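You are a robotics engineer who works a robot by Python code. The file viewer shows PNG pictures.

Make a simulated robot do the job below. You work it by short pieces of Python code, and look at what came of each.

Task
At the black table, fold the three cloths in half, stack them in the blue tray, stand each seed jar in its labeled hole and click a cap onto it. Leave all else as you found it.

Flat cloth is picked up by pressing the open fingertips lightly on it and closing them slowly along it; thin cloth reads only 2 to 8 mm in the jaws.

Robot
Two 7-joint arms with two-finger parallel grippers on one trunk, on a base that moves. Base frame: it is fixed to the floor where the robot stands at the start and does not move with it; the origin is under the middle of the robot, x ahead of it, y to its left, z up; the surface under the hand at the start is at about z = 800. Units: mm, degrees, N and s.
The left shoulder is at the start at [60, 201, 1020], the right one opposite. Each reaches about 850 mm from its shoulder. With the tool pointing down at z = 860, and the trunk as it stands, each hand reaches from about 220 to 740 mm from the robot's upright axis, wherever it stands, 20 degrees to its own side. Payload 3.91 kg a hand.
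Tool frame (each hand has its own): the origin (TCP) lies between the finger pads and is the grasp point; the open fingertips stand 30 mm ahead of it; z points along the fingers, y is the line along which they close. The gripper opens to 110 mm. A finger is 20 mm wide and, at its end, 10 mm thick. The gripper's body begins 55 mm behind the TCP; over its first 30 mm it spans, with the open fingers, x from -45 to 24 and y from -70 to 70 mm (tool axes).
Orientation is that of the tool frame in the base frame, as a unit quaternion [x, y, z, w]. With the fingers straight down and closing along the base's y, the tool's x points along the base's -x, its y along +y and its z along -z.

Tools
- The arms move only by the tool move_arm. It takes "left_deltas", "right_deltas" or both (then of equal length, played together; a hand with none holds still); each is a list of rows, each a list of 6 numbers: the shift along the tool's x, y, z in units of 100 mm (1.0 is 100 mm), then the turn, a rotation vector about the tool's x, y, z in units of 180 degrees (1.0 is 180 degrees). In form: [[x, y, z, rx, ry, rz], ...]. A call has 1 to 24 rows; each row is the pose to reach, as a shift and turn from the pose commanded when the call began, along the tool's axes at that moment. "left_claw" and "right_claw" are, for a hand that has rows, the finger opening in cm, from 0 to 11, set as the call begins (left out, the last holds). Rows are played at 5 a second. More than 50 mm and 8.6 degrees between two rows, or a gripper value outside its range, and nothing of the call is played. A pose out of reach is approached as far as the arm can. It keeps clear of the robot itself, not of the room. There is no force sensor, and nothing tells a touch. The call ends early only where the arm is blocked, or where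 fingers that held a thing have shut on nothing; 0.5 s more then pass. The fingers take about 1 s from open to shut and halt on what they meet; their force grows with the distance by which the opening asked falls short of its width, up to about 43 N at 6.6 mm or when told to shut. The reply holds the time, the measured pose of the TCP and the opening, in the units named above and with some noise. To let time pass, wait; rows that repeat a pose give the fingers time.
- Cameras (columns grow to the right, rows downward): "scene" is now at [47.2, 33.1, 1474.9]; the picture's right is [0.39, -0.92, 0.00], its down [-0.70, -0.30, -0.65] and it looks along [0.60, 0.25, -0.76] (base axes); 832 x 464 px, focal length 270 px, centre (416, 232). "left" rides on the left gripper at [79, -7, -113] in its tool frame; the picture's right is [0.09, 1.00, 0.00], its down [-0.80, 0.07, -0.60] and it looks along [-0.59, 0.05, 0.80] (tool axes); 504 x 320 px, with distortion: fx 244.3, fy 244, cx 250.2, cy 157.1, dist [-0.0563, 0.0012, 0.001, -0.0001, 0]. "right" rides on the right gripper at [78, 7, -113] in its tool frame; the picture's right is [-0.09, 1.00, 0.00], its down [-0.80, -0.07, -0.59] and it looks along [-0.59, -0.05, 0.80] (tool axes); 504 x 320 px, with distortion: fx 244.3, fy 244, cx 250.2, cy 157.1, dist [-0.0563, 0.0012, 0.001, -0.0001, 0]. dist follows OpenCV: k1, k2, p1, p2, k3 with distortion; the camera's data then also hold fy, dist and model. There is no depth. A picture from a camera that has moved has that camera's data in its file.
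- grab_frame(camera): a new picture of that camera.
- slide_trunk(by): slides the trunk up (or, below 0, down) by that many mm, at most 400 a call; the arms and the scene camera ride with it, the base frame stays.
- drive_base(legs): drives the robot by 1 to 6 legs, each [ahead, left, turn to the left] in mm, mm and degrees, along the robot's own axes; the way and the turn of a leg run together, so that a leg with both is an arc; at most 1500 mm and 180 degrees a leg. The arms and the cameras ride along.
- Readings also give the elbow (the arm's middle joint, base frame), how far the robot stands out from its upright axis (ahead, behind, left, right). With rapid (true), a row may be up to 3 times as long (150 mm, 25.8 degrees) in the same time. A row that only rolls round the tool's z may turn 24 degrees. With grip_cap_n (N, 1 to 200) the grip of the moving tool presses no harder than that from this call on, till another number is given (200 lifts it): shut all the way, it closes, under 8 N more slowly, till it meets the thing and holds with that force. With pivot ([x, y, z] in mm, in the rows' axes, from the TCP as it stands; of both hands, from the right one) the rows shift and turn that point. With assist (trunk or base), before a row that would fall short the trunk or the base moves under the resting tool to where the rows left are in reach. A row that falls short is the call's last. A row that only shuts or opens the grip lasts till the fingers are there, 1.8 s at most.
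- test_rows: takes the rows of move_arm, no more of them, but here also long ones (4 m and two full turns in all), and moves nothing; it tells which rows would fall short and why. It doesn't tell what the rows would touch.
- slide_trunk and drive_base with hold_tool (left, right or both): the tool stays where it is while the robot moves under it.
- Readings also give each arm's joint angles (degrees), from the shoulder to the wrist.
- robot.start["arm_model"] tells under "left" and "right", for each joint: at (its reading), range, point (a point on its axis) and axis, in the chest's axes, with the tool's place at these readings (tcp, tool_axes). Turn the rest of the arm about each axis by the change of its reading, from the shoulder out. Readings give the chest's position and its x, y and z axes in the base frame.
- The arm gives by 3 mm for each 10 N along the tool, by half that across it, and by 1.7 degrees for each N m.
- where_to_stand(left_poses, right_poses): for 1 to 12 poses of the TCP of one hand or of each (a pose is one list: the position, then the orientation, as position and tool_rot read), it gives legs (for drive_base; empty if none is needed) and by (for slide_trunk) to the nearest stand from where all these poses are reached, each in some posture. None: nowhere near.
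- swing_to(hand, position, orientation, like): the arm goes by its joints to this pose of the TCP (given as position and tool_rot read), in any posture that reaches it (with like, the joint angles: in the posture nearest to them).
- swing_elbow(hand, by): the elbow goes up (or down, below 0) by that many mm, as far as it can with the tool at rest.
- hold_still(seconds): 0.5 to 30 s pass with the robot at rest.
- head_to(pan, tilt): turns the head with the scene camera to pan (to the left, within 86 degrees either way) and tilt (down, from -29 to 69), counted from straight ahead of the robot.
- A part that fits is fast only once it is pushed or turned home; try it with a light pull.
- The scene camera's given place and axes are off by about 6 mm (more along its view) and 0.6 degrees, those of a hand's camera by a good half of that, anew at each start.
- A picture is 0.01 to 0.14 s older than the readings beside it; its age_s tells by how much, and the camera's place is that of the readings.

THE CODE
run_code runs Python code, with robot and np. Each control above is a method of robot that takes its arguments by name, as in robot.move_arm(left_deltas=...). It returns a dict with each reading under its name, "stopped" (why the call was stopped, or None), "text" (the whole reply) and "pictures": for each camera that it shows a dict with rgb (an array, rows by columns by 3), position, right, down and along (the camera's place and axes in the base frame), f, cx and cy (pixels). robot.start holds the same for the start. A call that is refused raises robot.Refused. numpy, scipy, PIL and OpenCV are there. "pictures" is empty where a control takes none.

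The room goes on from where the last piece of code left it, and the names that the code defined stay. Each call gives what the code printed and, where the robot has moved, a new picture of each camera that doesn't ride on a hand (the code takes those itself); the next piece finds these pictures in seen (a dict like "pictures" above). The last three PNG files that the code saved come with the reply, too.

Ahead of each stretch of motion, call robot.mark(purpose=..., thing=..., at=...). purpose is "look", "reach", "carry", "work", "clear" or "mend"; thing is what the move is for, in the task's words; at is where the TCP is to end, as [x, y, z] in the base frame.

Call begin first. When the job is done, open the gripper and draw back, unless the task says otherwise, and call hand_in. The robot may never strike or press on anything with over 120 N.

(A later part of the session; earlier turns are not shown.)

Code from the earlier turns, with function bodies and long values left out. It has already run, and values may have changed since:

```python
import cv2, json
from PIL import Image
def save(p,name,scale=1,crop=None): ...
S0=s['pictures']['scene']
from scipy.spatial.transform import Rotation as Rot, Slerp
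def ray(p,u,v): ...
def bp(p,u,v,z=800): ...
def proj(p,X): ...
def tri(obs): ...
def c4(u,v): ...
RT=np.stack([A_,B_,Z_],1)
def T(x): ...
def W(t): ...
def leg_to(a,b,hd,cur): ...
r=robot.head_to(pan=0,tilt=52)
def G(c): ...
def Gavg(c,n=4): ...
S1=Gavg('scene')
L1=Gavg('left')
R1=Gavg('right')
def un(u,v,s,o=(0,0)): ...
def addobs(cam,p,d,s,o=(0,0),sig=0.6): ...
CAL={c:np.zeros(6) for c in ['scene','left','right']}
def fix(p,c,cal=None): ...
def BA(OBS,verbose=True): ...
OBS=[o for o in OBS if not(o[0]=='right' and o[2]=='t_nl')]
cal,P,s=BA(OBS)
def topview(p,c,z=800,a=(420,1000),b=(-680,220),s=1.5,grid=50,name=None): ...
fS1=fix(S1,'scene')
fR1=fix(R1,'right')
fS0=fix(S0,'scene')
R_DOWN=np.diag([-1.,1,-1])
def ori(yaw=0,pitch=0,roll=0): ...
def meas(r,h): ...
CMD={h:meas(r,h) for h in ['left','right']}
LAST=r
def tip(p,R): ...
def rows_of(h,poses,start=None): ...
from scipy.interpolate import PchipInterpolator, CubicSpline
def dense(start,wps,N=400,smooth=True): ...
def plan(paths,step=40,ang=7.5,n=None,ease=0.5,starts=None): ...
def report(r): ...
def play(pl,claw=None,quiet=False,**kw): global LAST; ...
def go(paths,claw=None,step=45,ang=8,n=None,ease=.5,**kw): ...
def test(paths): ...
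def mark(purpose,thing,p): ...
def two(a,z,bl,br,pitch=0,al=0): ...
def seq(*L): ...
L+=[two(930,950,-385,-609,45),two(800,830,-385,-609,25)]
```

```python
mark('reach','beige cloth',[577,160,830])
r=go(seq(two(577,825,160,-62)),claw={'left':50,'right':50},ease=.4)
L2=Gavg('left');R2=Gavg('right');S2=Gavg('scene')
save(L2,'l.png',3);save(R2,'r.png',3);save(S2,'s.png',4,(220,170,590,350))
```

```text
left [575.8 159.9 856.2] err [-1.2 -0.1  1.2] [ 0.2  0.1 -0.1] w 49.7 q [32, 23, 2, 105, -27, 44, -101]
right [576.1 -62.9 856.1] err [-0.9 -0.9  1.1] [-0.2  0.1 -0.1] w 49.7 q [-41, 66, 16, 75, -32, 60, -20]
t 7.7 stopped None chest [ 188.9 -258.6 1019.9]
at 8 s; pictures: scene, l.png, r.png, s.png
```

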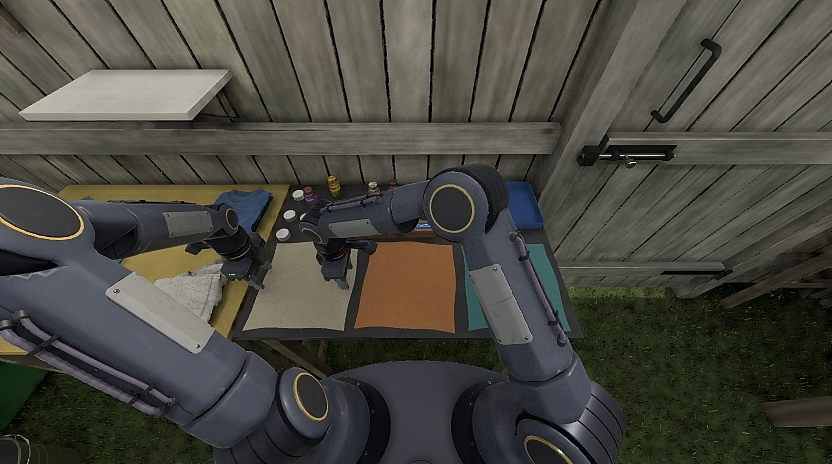

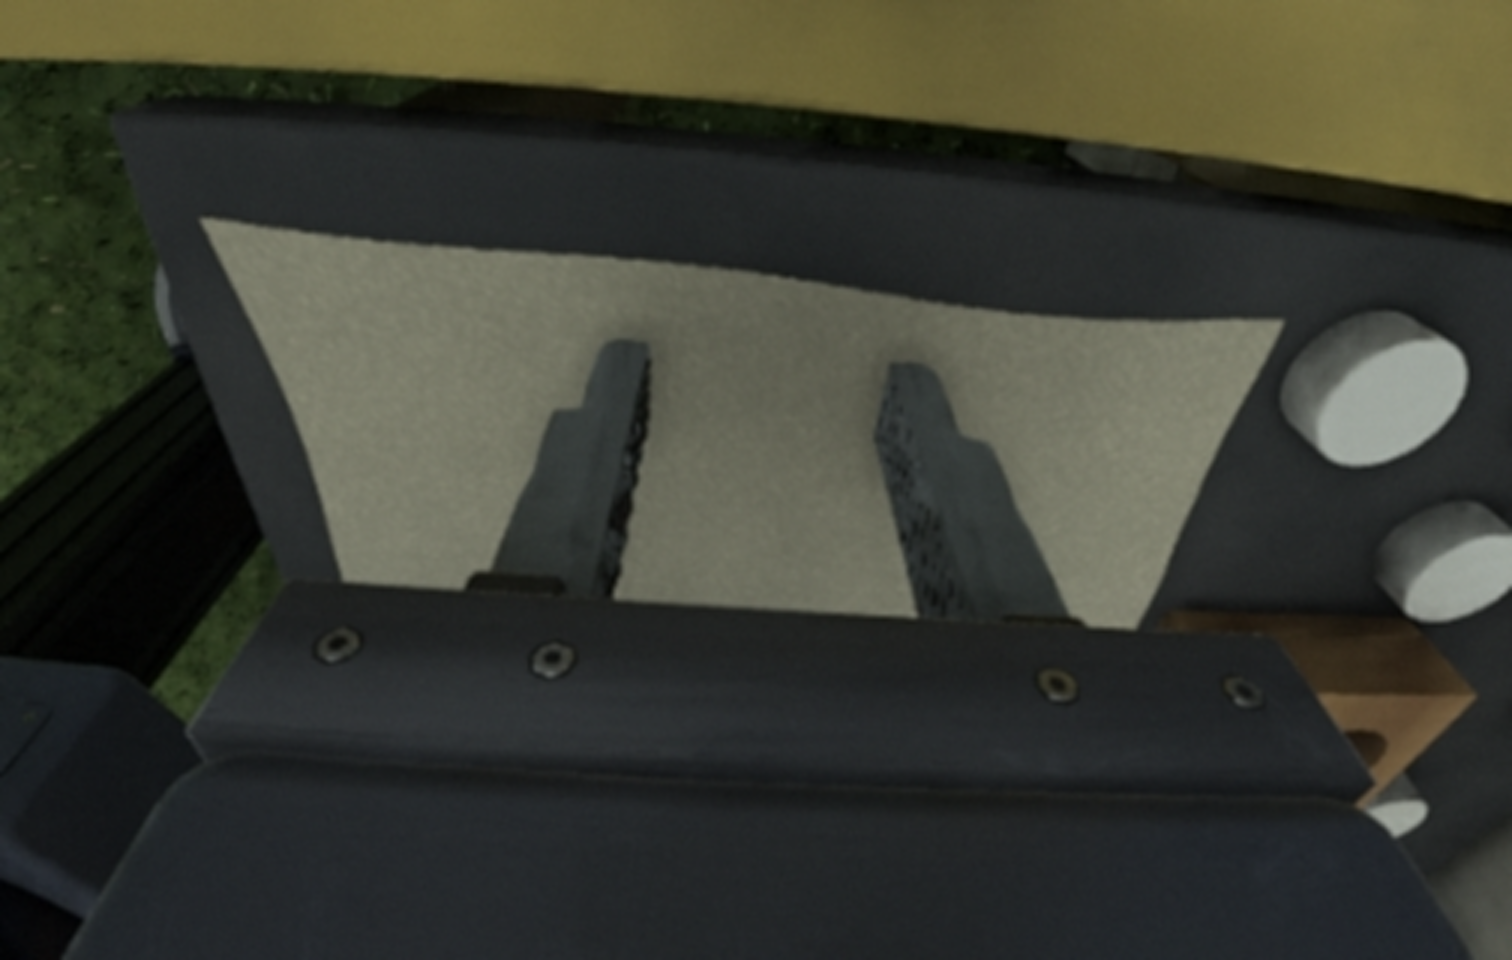

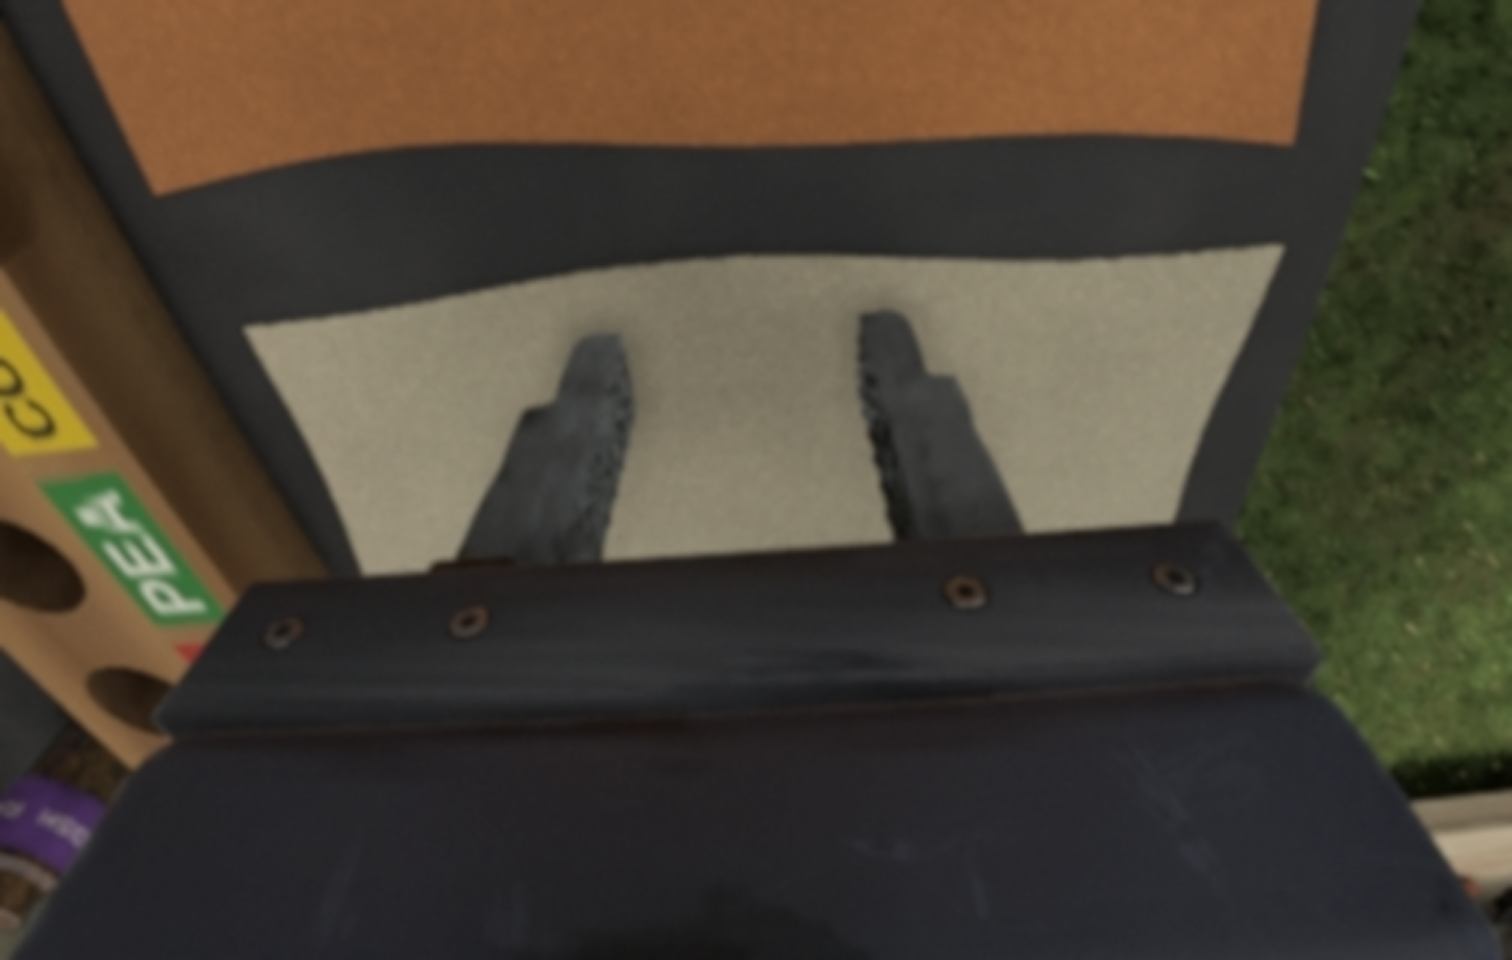

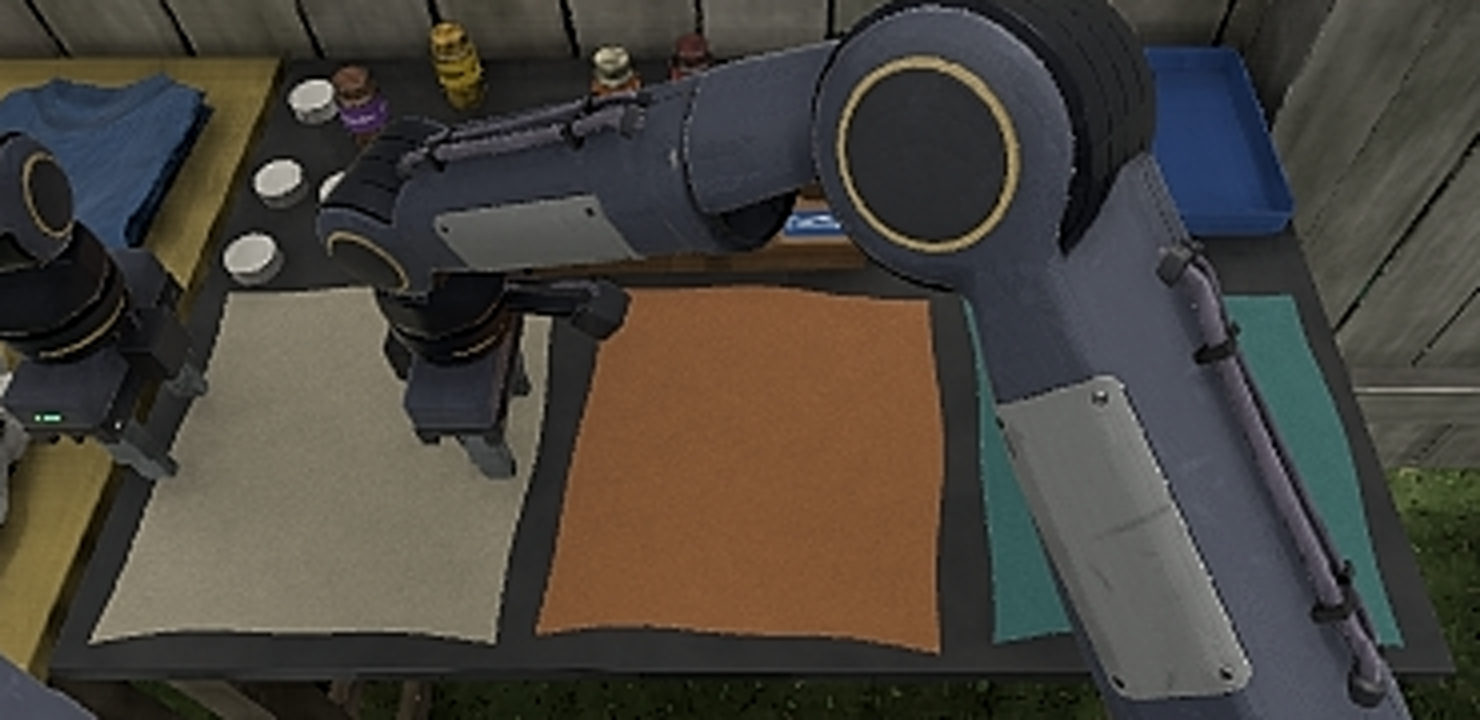

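```python
addobs('left',L2,dict(b_nl=(199,217),b_fl=(1286,319),c4=(1392,401)),3)
addobs('right',R2,dict(b_fr=(242,326),b_nr=(1286,244),o_fl=(156,197),o_nl=(1294,146)),3)
addobs('scene',S2,dict(t_nr=(1402,646)),4,(220,170),.4)
cal,P,s=BA(OBS); CAL.update(cal)
for i,o in enumerate(OBS):
    e=s.fun[2*i:2*i+2]*o[4]
    if np.abs(e).max()>0.8: print(o[0],o[2],e)
def toolproj(p,c,h,pts,pose=None):
    pp,R=pose or meas(LAST,h)
    return proj(fix(p,c),[W(pp+R@np.array(x,float)) for x in pts])
print(toolproj(L2,'left','left',[[10,-25,30],[10,25,30],[-10,25,30]])*3+1)
print(toolproj(R2,'right','right',[[10,-25,30],[10,25,30],[-10,-25,30]])*3+1)
```

```text
rms 0.5206855528812022 z [801.3 834.7 814.3] [2.5 2.7 2.8]
scene [-8.28, 1.74, -6.59, -0.45, -0.19, -0.08]
left [-2.82, -3.3, 1.35, -0.21, 0.12, 0.06]
right [0.65, 1.03, -1.01, -0.57, 0.03, 0.26]
b_fl [705.4 177.5 801.3]
b_fr [706.2 -73.1 801.3]
b_nl [443.2 179.5 801.3]
b_nr [443.7 -70.3 801.3]
c1 [906.2 162.7 814.3]
c2 [811.2 164.1 814.3]
c3 [800.5 108.3 814.3]
c4 [734.5 164.  814.3]
c5 [870.5 -36.4 814.3]
c6 [ 731.4 -374.1  814.3]
h1 [781.6  37.4 834.7]
h2 [782.8 -24.7 834.7]
h3 [784.6 -85.9 834.7]
h4 [ 786.2 -148.1  834.7]
h5 [ 787.4 -210.1  834.7]
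h6 [ 789.2 -272.3  834.7]
o_fl [ 711.2 -107.3  801.3]
o_fr [ 701.3 -357.6  801.3]
o_nl [449.4 -93.8 801.3]
o_nr [ 437.9 -344.1  801.3]
t_fl [ 708.3 -383.6  801.3]
t_fr [ 707.  -635.7  801.3]
t_nl [ 445.4 -378.9  801.3]
t_nr [ 442.6 -628.3  801.3]
[[651.4 334.3]
 [886.4 353.6]
 [869.2 431.2]]
[[628.5 328.8]
 [860.3 309.2]
 [644.7 407. ]]
at 8 s; pictures: none, as the robot has not moved
```

```python
r=go(seq(two(576.5,798,160,-60)),n=3,ease=1)
```

```text
left [575.7 159.4 831.3] err [-0.8 -0.6  3.3] [ 0.3 -0.1 -0.1] w 49.7 q [32, 27, 1, 106, -28, 40, -100]
right [576.5 -60.6 831.1] err [-0.  -0.6  3.1] [-0.1 -0.1 -0.1] w 49.7 q [-41, 69, 15, 74, -32, 58, -20]
t 8.5 stopped None chest [ 188.5 -258.8 1020.2]
at 9 s; pictures: scene
```

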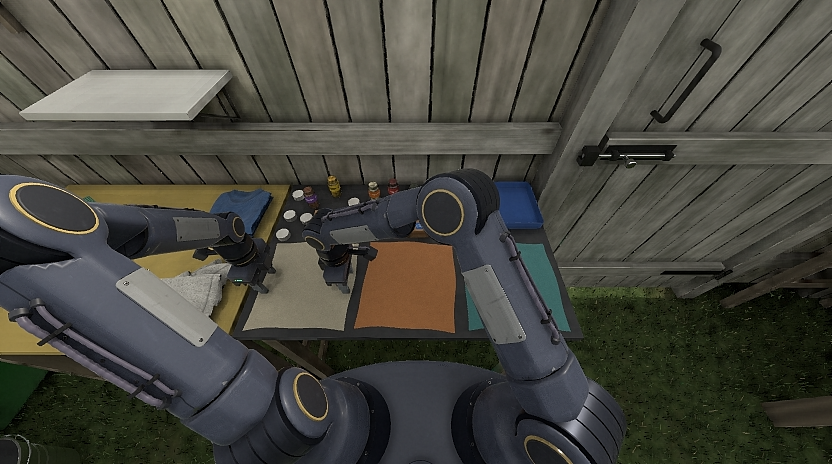

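```python
mark('work','beige cloth',[576.5,160,831])
def hold(hs,n=1): return {h:[CMD[h]]*n for h in hs}
BOTH=['left','right']
r=play(hold(BOTH),claw={'left':0,'right':0},grip_cap_n=7.5)
def look2(s=2,scene=True):
    global Lp,Rp,Sp
    Lp=Gavg('left',2);Rp=Gavg('right',2);Sp=Gavg('scene',3)
    save(np.vstack([Lp['rgb'][:230],Rp['rgb'][:230]]),'lr.png',s)
    if scene: save(Sp,'s.png',4,(220,170,590,350))
look2(2.5,False)
```

```text
left [576.6 159.5 831.3] err [ 0.1 -0.5  3.3] [ 0.  -0.4  0.1] w 2.0 q [32, 27, 1, 106, -28, 40, -101]
right [577.5 -60.4 831.1] err [ 1.  -0.4  3.1] [ 0.3 -0.4 -0.1] w 4.6 q [-41, 69, 14, 75, -33, 57, -19]
t 13.7 stopped None chest [ 189.  -258.9 1019.9]
at 14 s; pictures: scene, lr.png
```

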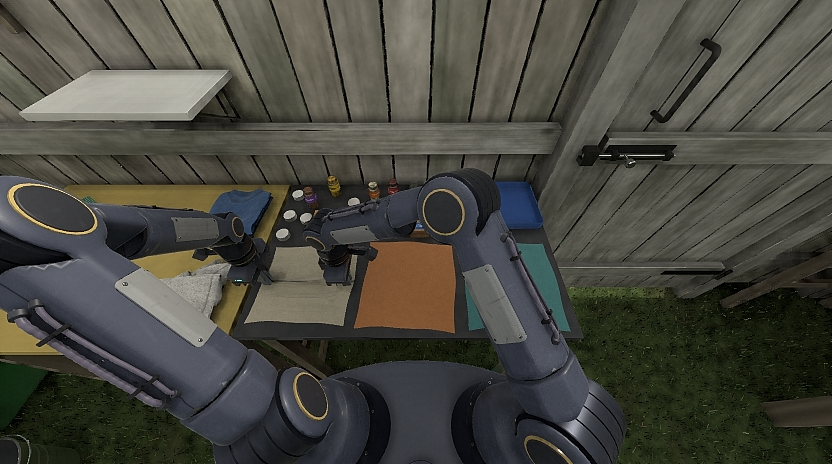

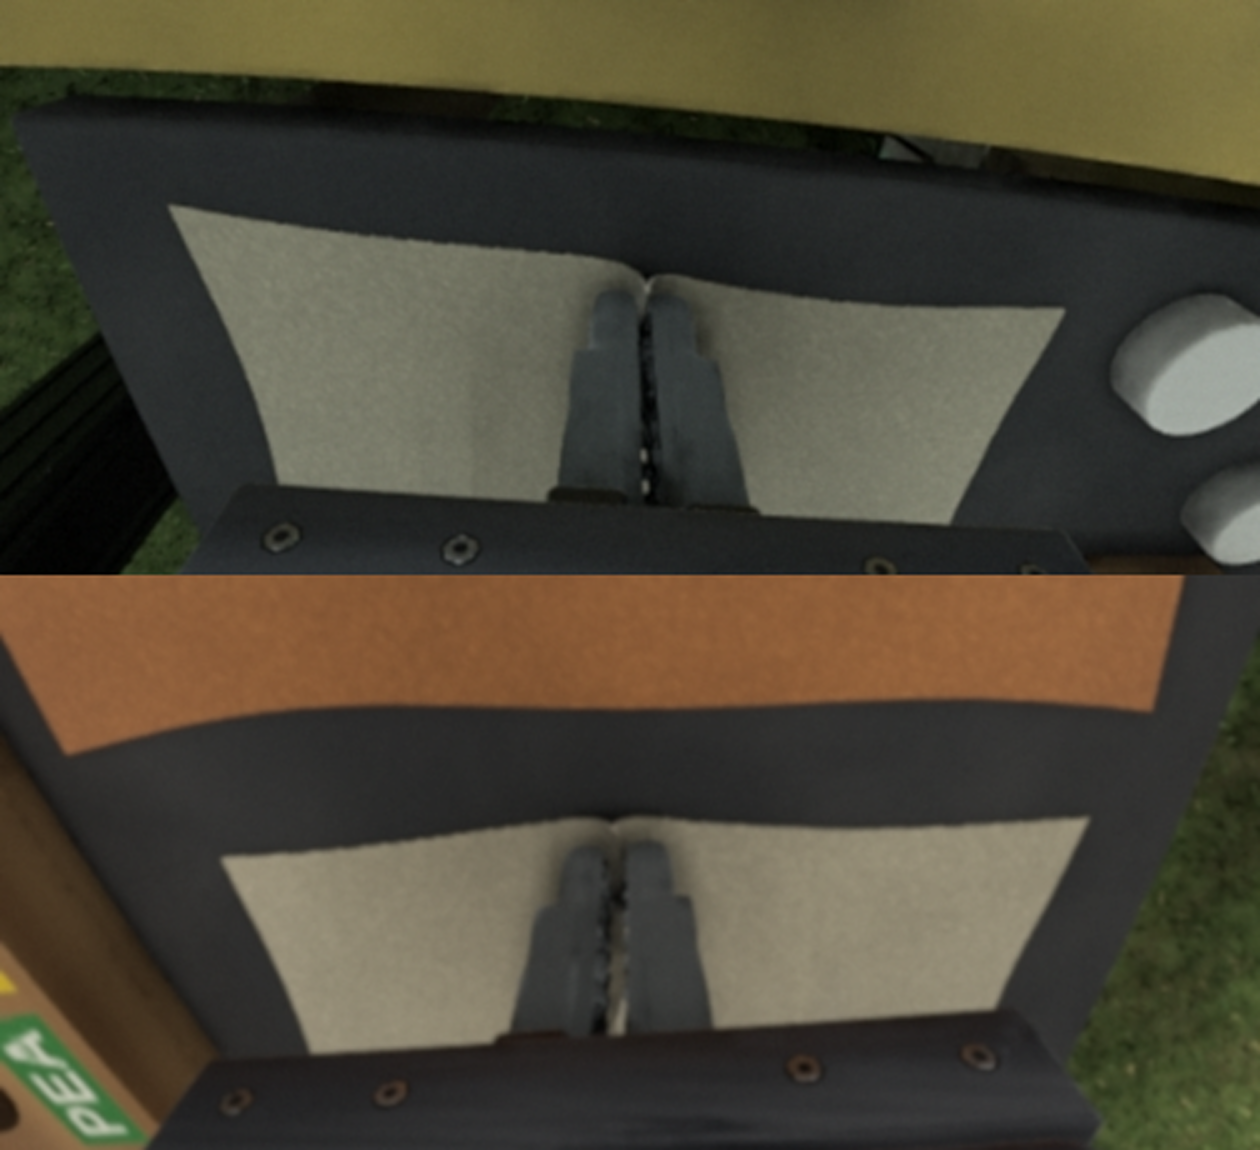

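```python
for p,c,uvs in [(Lp,'left',[(168,204),(1066,309)]),(Rp,'right',[(220,857-575),(1090,817-575)])]:
    print([T(bp(fix(p,c),*un(*uv,2.5),z=801)) for uv in uvs])
save(Sp,'s0.png',6,(240,220,380,340))
mark('work','beige cloth',[675,160,955])
r=go(seq(two(576.5,803,160,-60),two(585,860,160,-60),two(630,918,160,-60,4),two(675,928,160,-60,8)),claw={'left':0,'right':0},grip_cap_n=200,step=22,ease=.8)
look2(2.5,False); save(Sp,'s.png',6,(240,190,400,340))
```

```text
[array([461.8, 182.4, 801. ]), array([691.6, 173.8, 801. ])]
[array([684.7, -76.3, 801. ]), array([456. , -67.5, 801. ])]
left [669.5 159.1 958.7] err [-1.4 -0.9  1. ] [-0.  -0.   0.1] w 2.0 q [27, 22, 7, 88, -22, 57, -102]
right [670.2 -61.2 958.1] err [-0.6 -1.2  0.4] [0.2 0.  0. ] w 1.8 q [-41, 65, 14, 55, -33, 74, -30]
t 16.8 stopped None chest [ 189.1 -258.6 1019.9]
at 17 s; pictures: scene, s0.png, lr.png, s.png
```

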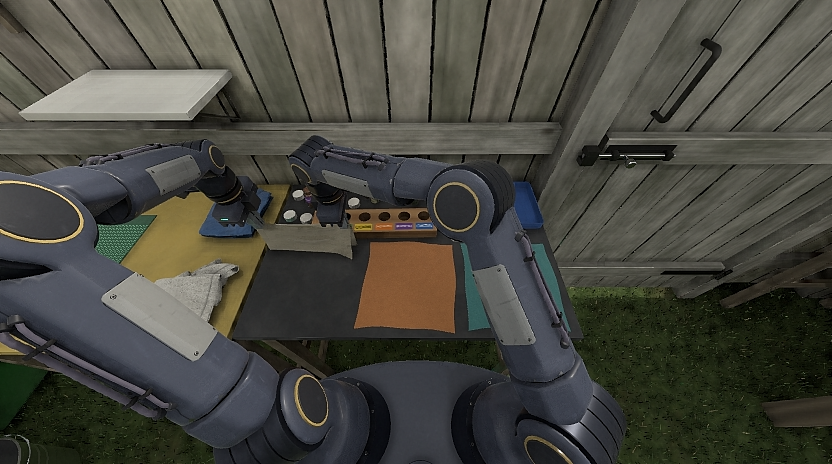

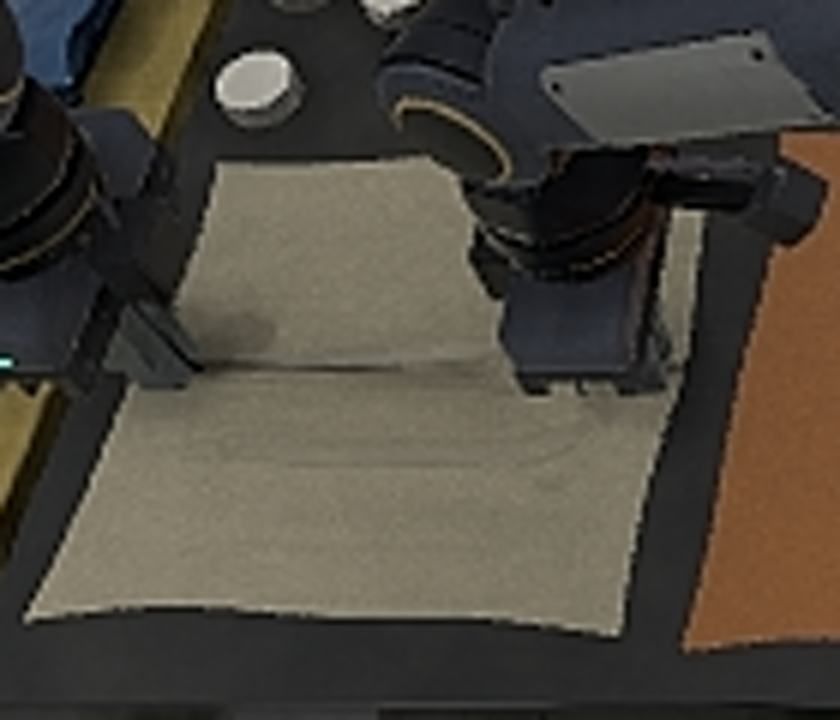

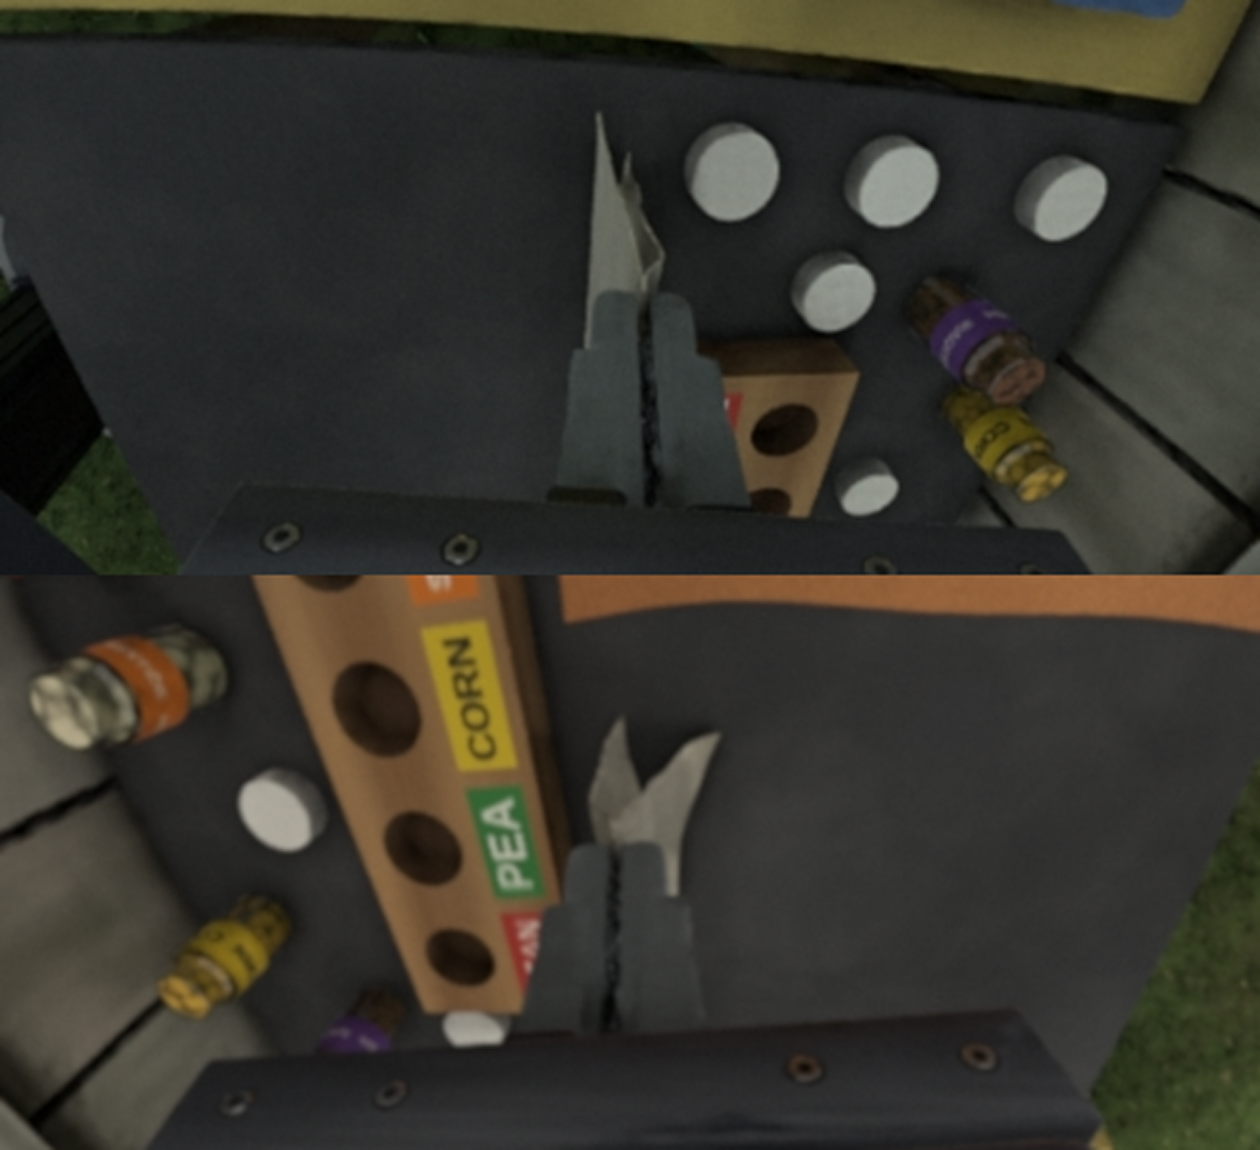

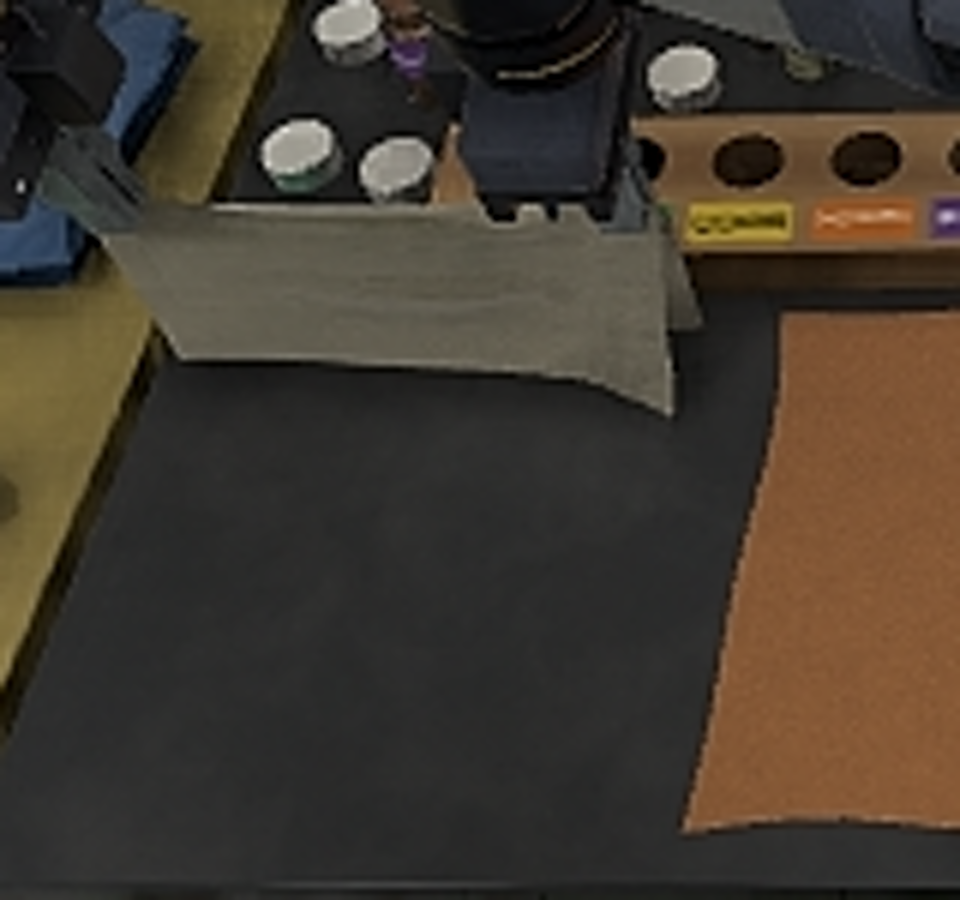

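```python
L3,R3,S3=Lp,Rp,Sp
fS=fix(Sp,'scene')
print('near right corner',[T(x) if i==0 else x for i,x in enumerate(tri([(fS,*un(673,417,6,(240,190))),(fix(Rp,'right'),*un(721,733-575,2.5))]))])
print('far right corner',[T(x) if i==0 else x for i,x in enumerate(tri([(fS,*un(704,326,6,(240,190))),(fix(Rp,'right'),*un(623,716-575,2.5))]))])
print('near left corner',[T(x) if i==0 else x for i,x in enumerate(tri([(fS,*un(181,359,6,(240,190))),(fix(Lp,'left'),*un(599,111,2.5))]))])
```

```text
near right corner [array([650. , -59.8, 799.6]), [array([-0.1, -0. ]), array([ 0. , -0.3])]]
far right corner [array([688.2, -74.4, 822.3]), [array([0.1, 0. ]), array([0. , 0.3])]]
near left corner [array([675.1, 185. , 810.5]), [array([-0.3,  0.3]), array([0.9, 0.8])]]
at 17 s; pictures: none, as the robot has not moved
```

```python
mark('work','beige cloth',[515,160,841])
r=go(seq(two(645,922,160,-60,11),two(612,905,160,-60,14),two(570,860,160,-60,19),two(525,813,160,-60,25)),step=20,ease=.7)
look2(2.5,False); save(Sp,'s.png',6,(240,190,400,340))
```

```text
left [510.9 159.9 841.6] err [-1.5 -0.1  1.4] [-0.2  0.1  0.2] w 2.0 q [71, 14, 24, 129, 6, 7, -149]
right [512.3 -61.1 841. ] err [-0.  -1.1  0.8] [ 0.   0.  -0.1] w 1.8 q [-64, 62, 1, 96, -52, 42, 16]
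t 20.2 stopped None chest [ 188.2 -258.4 1019.9]
at 20 s; pictures: scene, lr.png, s.png
```

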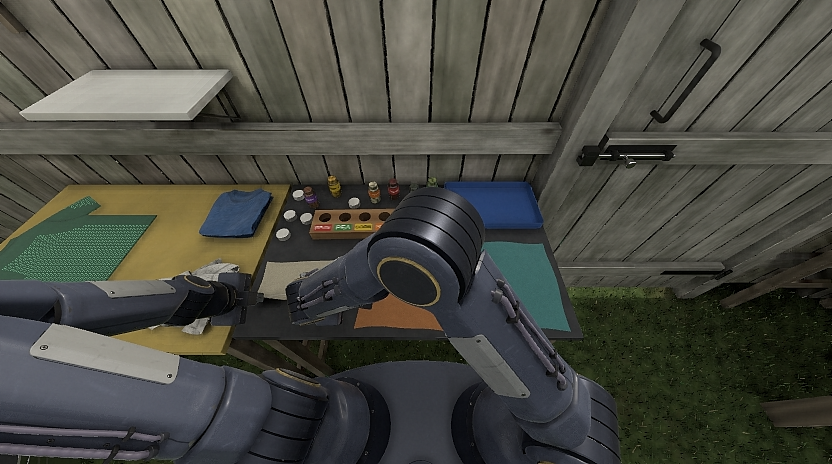

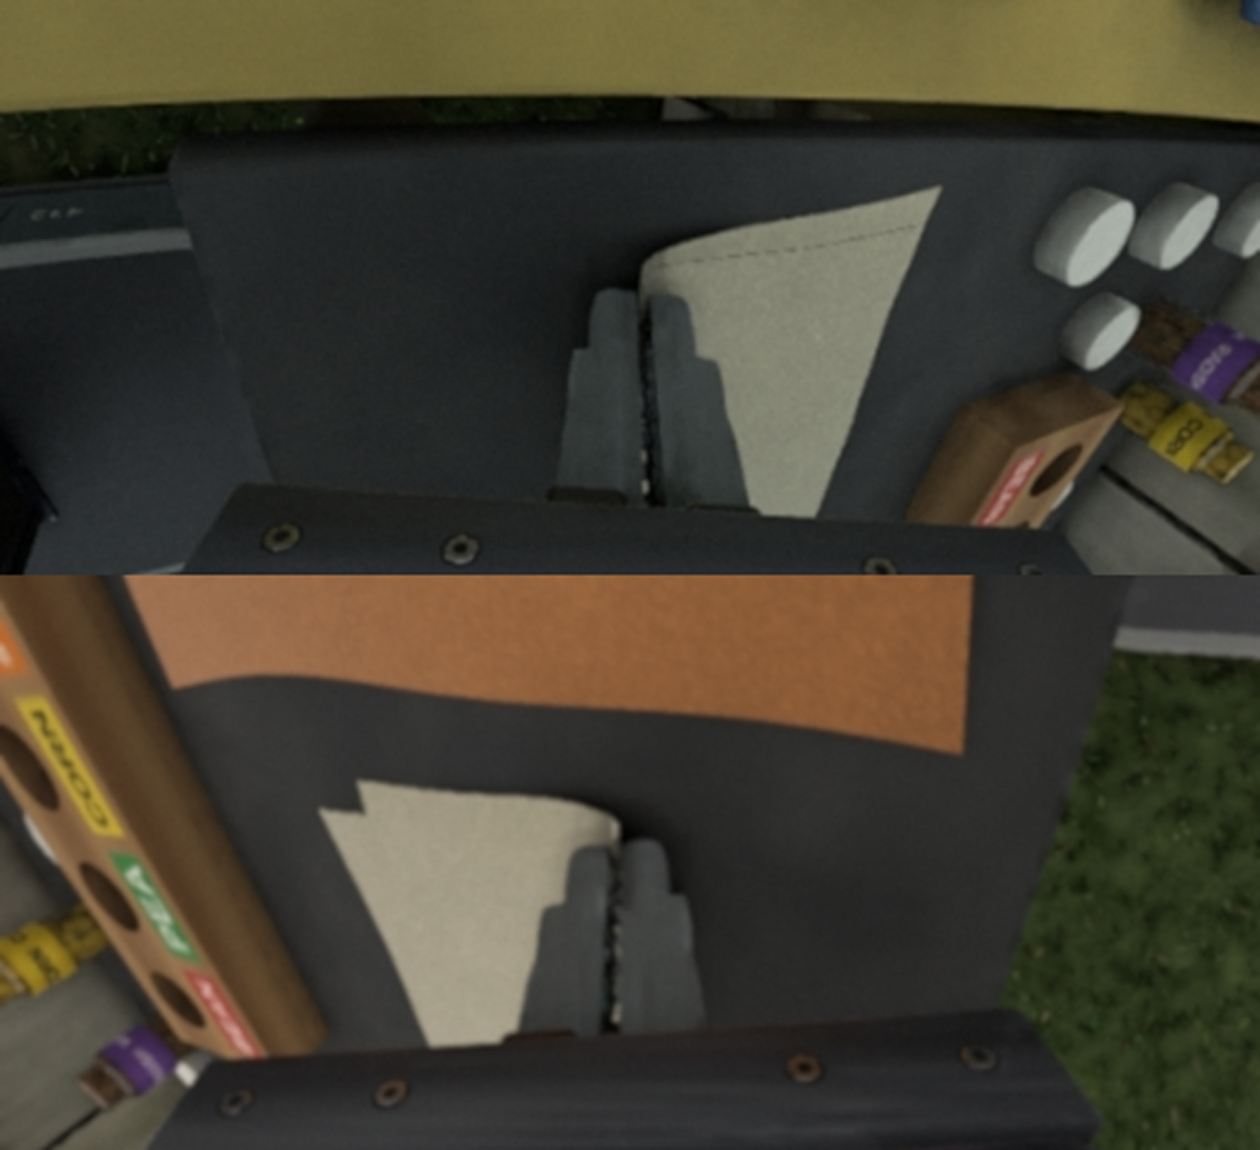

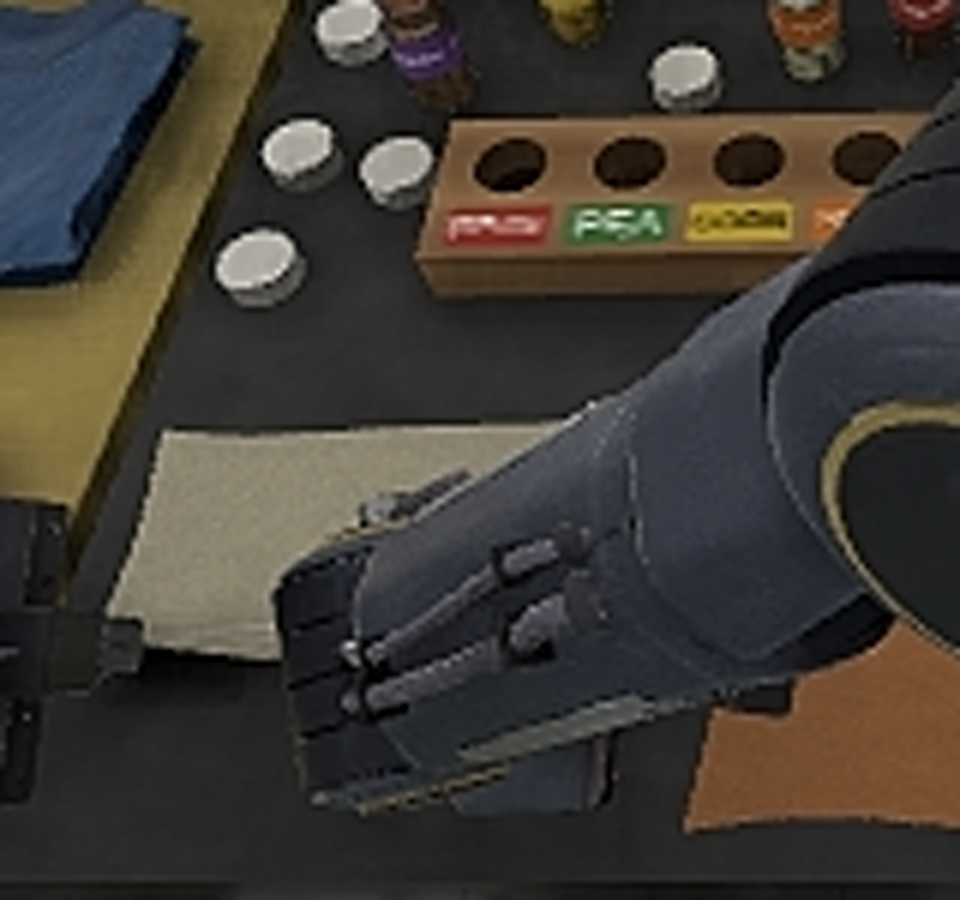

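```python
def two2(pl,pr,z,pitch=0):
    pl=np.array(pl,float);pr=np.array(pr,float);d=pl-pr;yw=-np.degrees(np.arctan2(d[0],d[1]))
    Rz=Rot.from_euler('z',yw,degrees=True).as_matrix()
    return {'left':tip([*pl,z],Rz@ori(-90,pitch)),'right':tip([*pr,z],Rz@ori(90,pitch))}
mark('clear','beige cloth',[505,160,885])
pl=seq(two(524,815,160,-60,25),two(522,819,160,-60,25),two(519,826,160,-60,24),two(516,838,160,-60,22),two(518,856,158,-62,19))
r=play(pl,claw={'left':50,'right':50},quiet=True)
mark('reach','orange cloth',[580,-119,831])
OL,OR=(580,-118),(570.5,-341)
r=go(seq(two2((555,20),(550,-205),870,8),two2(OL,OR,835),two2(OL,OR,812)),ease=.6)
look2(2.5)
```

```text
left [ 579.8 -118.6  843.3] err [-0.2 -0.6  1.3] [ 0.1 -0.2  0. ] w 50.6 q [5, 35, 20, 118, -48, 44, -40]
right [ 569.9 -341.5  843.2] err [-0.6 -0.5  1.2] [ 0.2 -0.  -0.1] w 49.9 q [-15, 38, 7, 116, -38, 40, -34]
t 25.8 stopped None chest [ 189.2 -259.9 1019.9]
at 26 s; pictures: scene, lr.png, s.png
```

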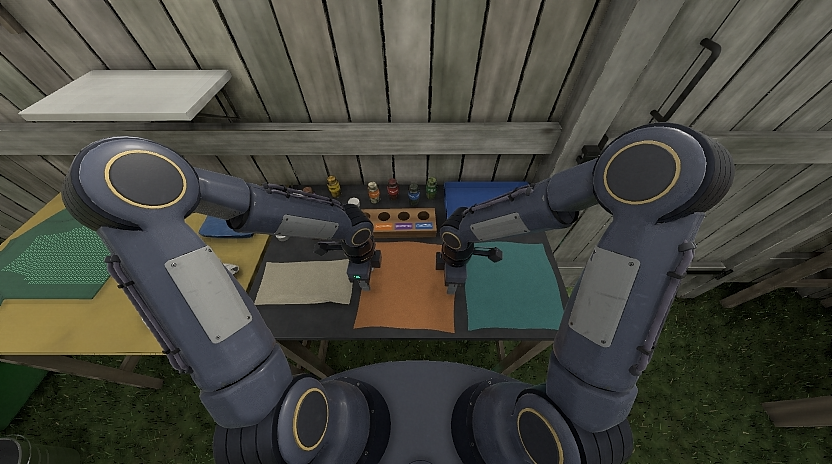

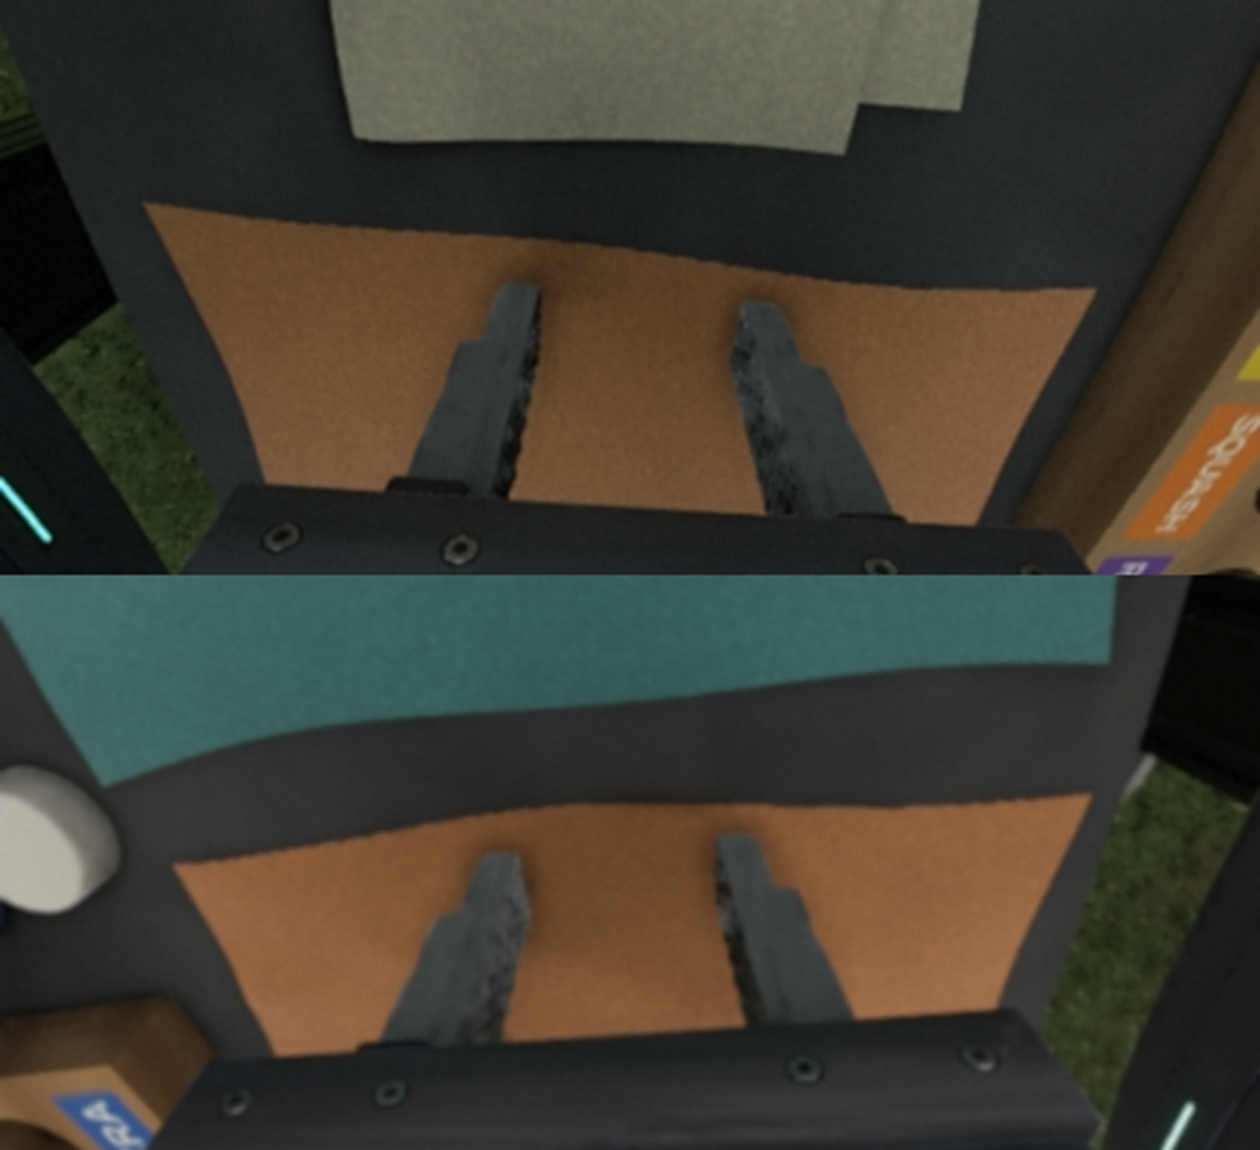

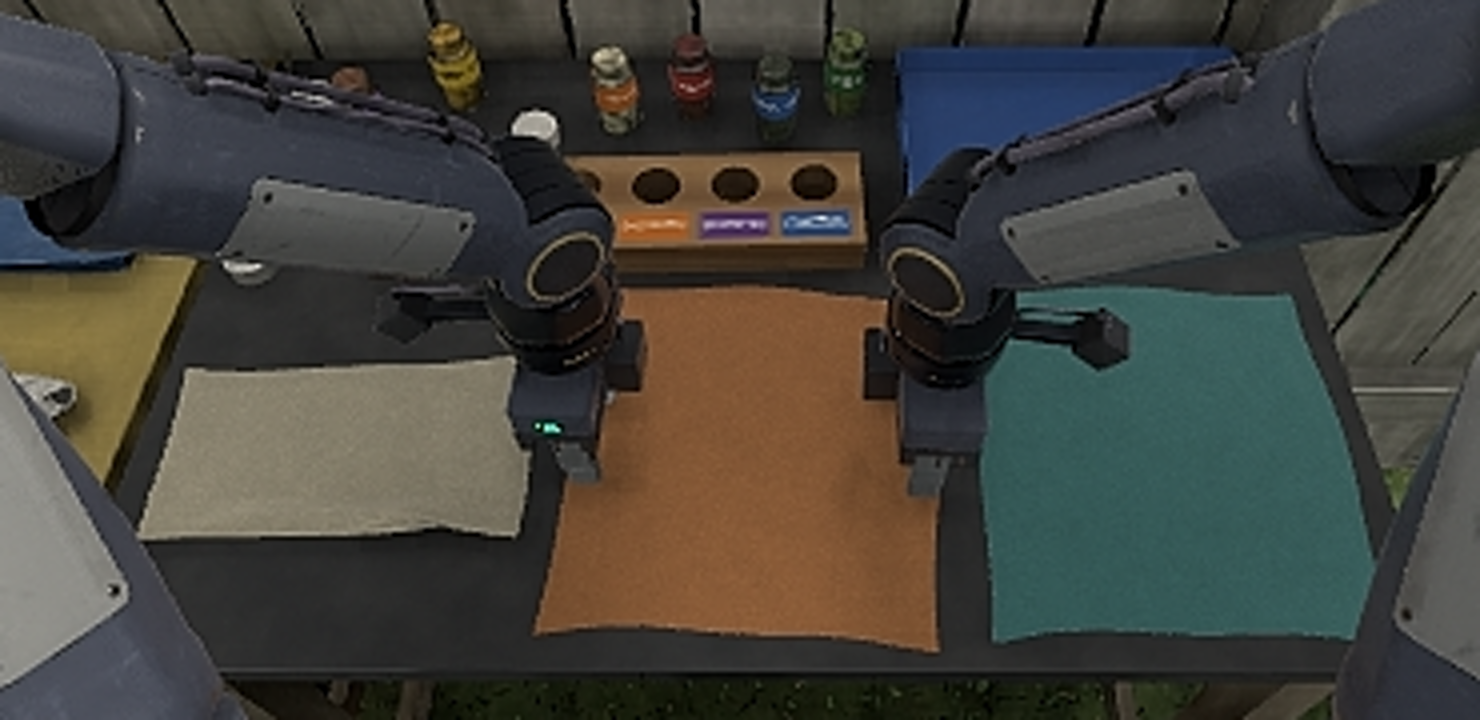

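```python
L4,R4,S4=Lp,Rp,Sp
def bpl(p,c,uvs,s=2.5,z=801,o=(0,0)): return [T(bp(fix(p,c),*un(*uv,s,o),z=z))[:2] for uv in uvs]
print('beige right end',bpl(Lp,'left',[(354,137),(846,155),(961,110)],z=802))
print('orange L',bpl(Lp,'left',[(143,201),(1097,288)]),'orange R',bpl(Rp,'right',[(173,864-575),(1092,794-575)]))
print('teal L',bpl(Rp,'right',[(105,786-575),(1110,663-575)]))
im=topview(Sp,'scene',a=(430,760),b=(-130,210),s=3,name='top.png')
```

```text
beige right end [array([509.8, -77.2]), array([628.4, -76.3]), array([653.4, -64.1])]
orange L [array([449.9, -94.5]), array([ 711.5, -108. ])] orange R [array([ 700.9, -357.5]), array([ 439.6, -343.5])]
teal L [array([ 707. , -382.7]), array([ 444.9, -378. ])]
at 26 s; pictures: top.png
```

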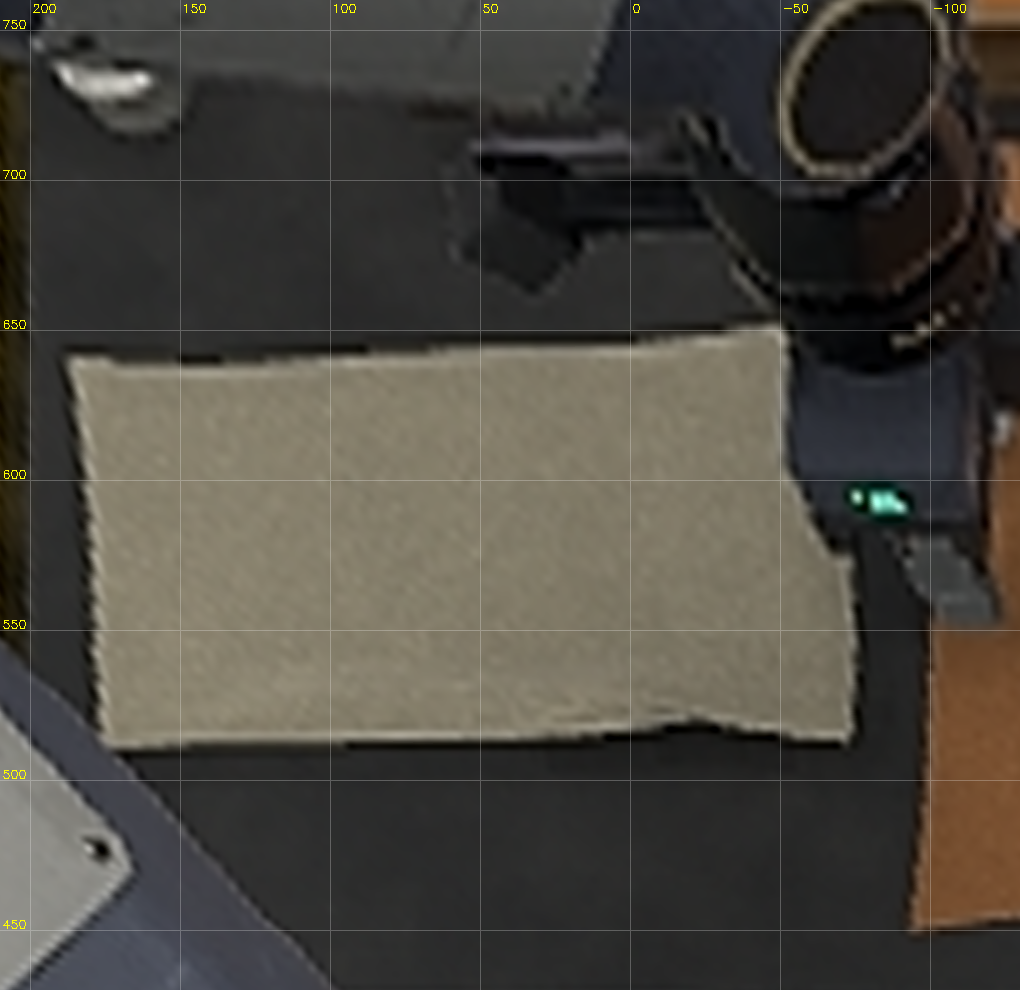

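```python
OL,OR=(580.5,-118),(570.3,-341)
r=go(seq(two2(OL,OR,797)),n=2,ease=1)
mark('work','orange cloth',[580,-118,831])
r=play(hold(BOTH),claw={'left':0,'right':0},grip_cap_n=7.9)
look2(2.5,False)
```

```text
left [ 579.8 -118.4  831.3] err [-0.7 -0.4  4.3] [ 0.1 -0.2  0.1] w 50.6 q [5, 37, 19, 118, -50, 42, -39]
right [ 569.7 -341.7  831. ] err [-0.6 -0.7  4. ] [ 0.2 -0.   0.1] w 49.9 q [-15, 40, 6, 116, -39, 38, -33]
t 26.5 stopped None chest [ 188.5 -259.9 1020.4]
left [ 578.5 -119.3  831.3] err [-2.  -1.3  4.3] [0.1 0.3 0.2] w 3.3 q [5, 37, 19, 118, -50, 43, -39]
right [ 570.2 -341.2  831.1] err [-0.1 -0.2  4.1] [ 0.1 -0.4  0.1] w 2.2 q [-16, 40, 6, 116, -39, 38, -33]
t 31.5 stopped None chest [ 187.9 -259.9 1019.9]
at 32 s; pictures: scene, lr.png
```

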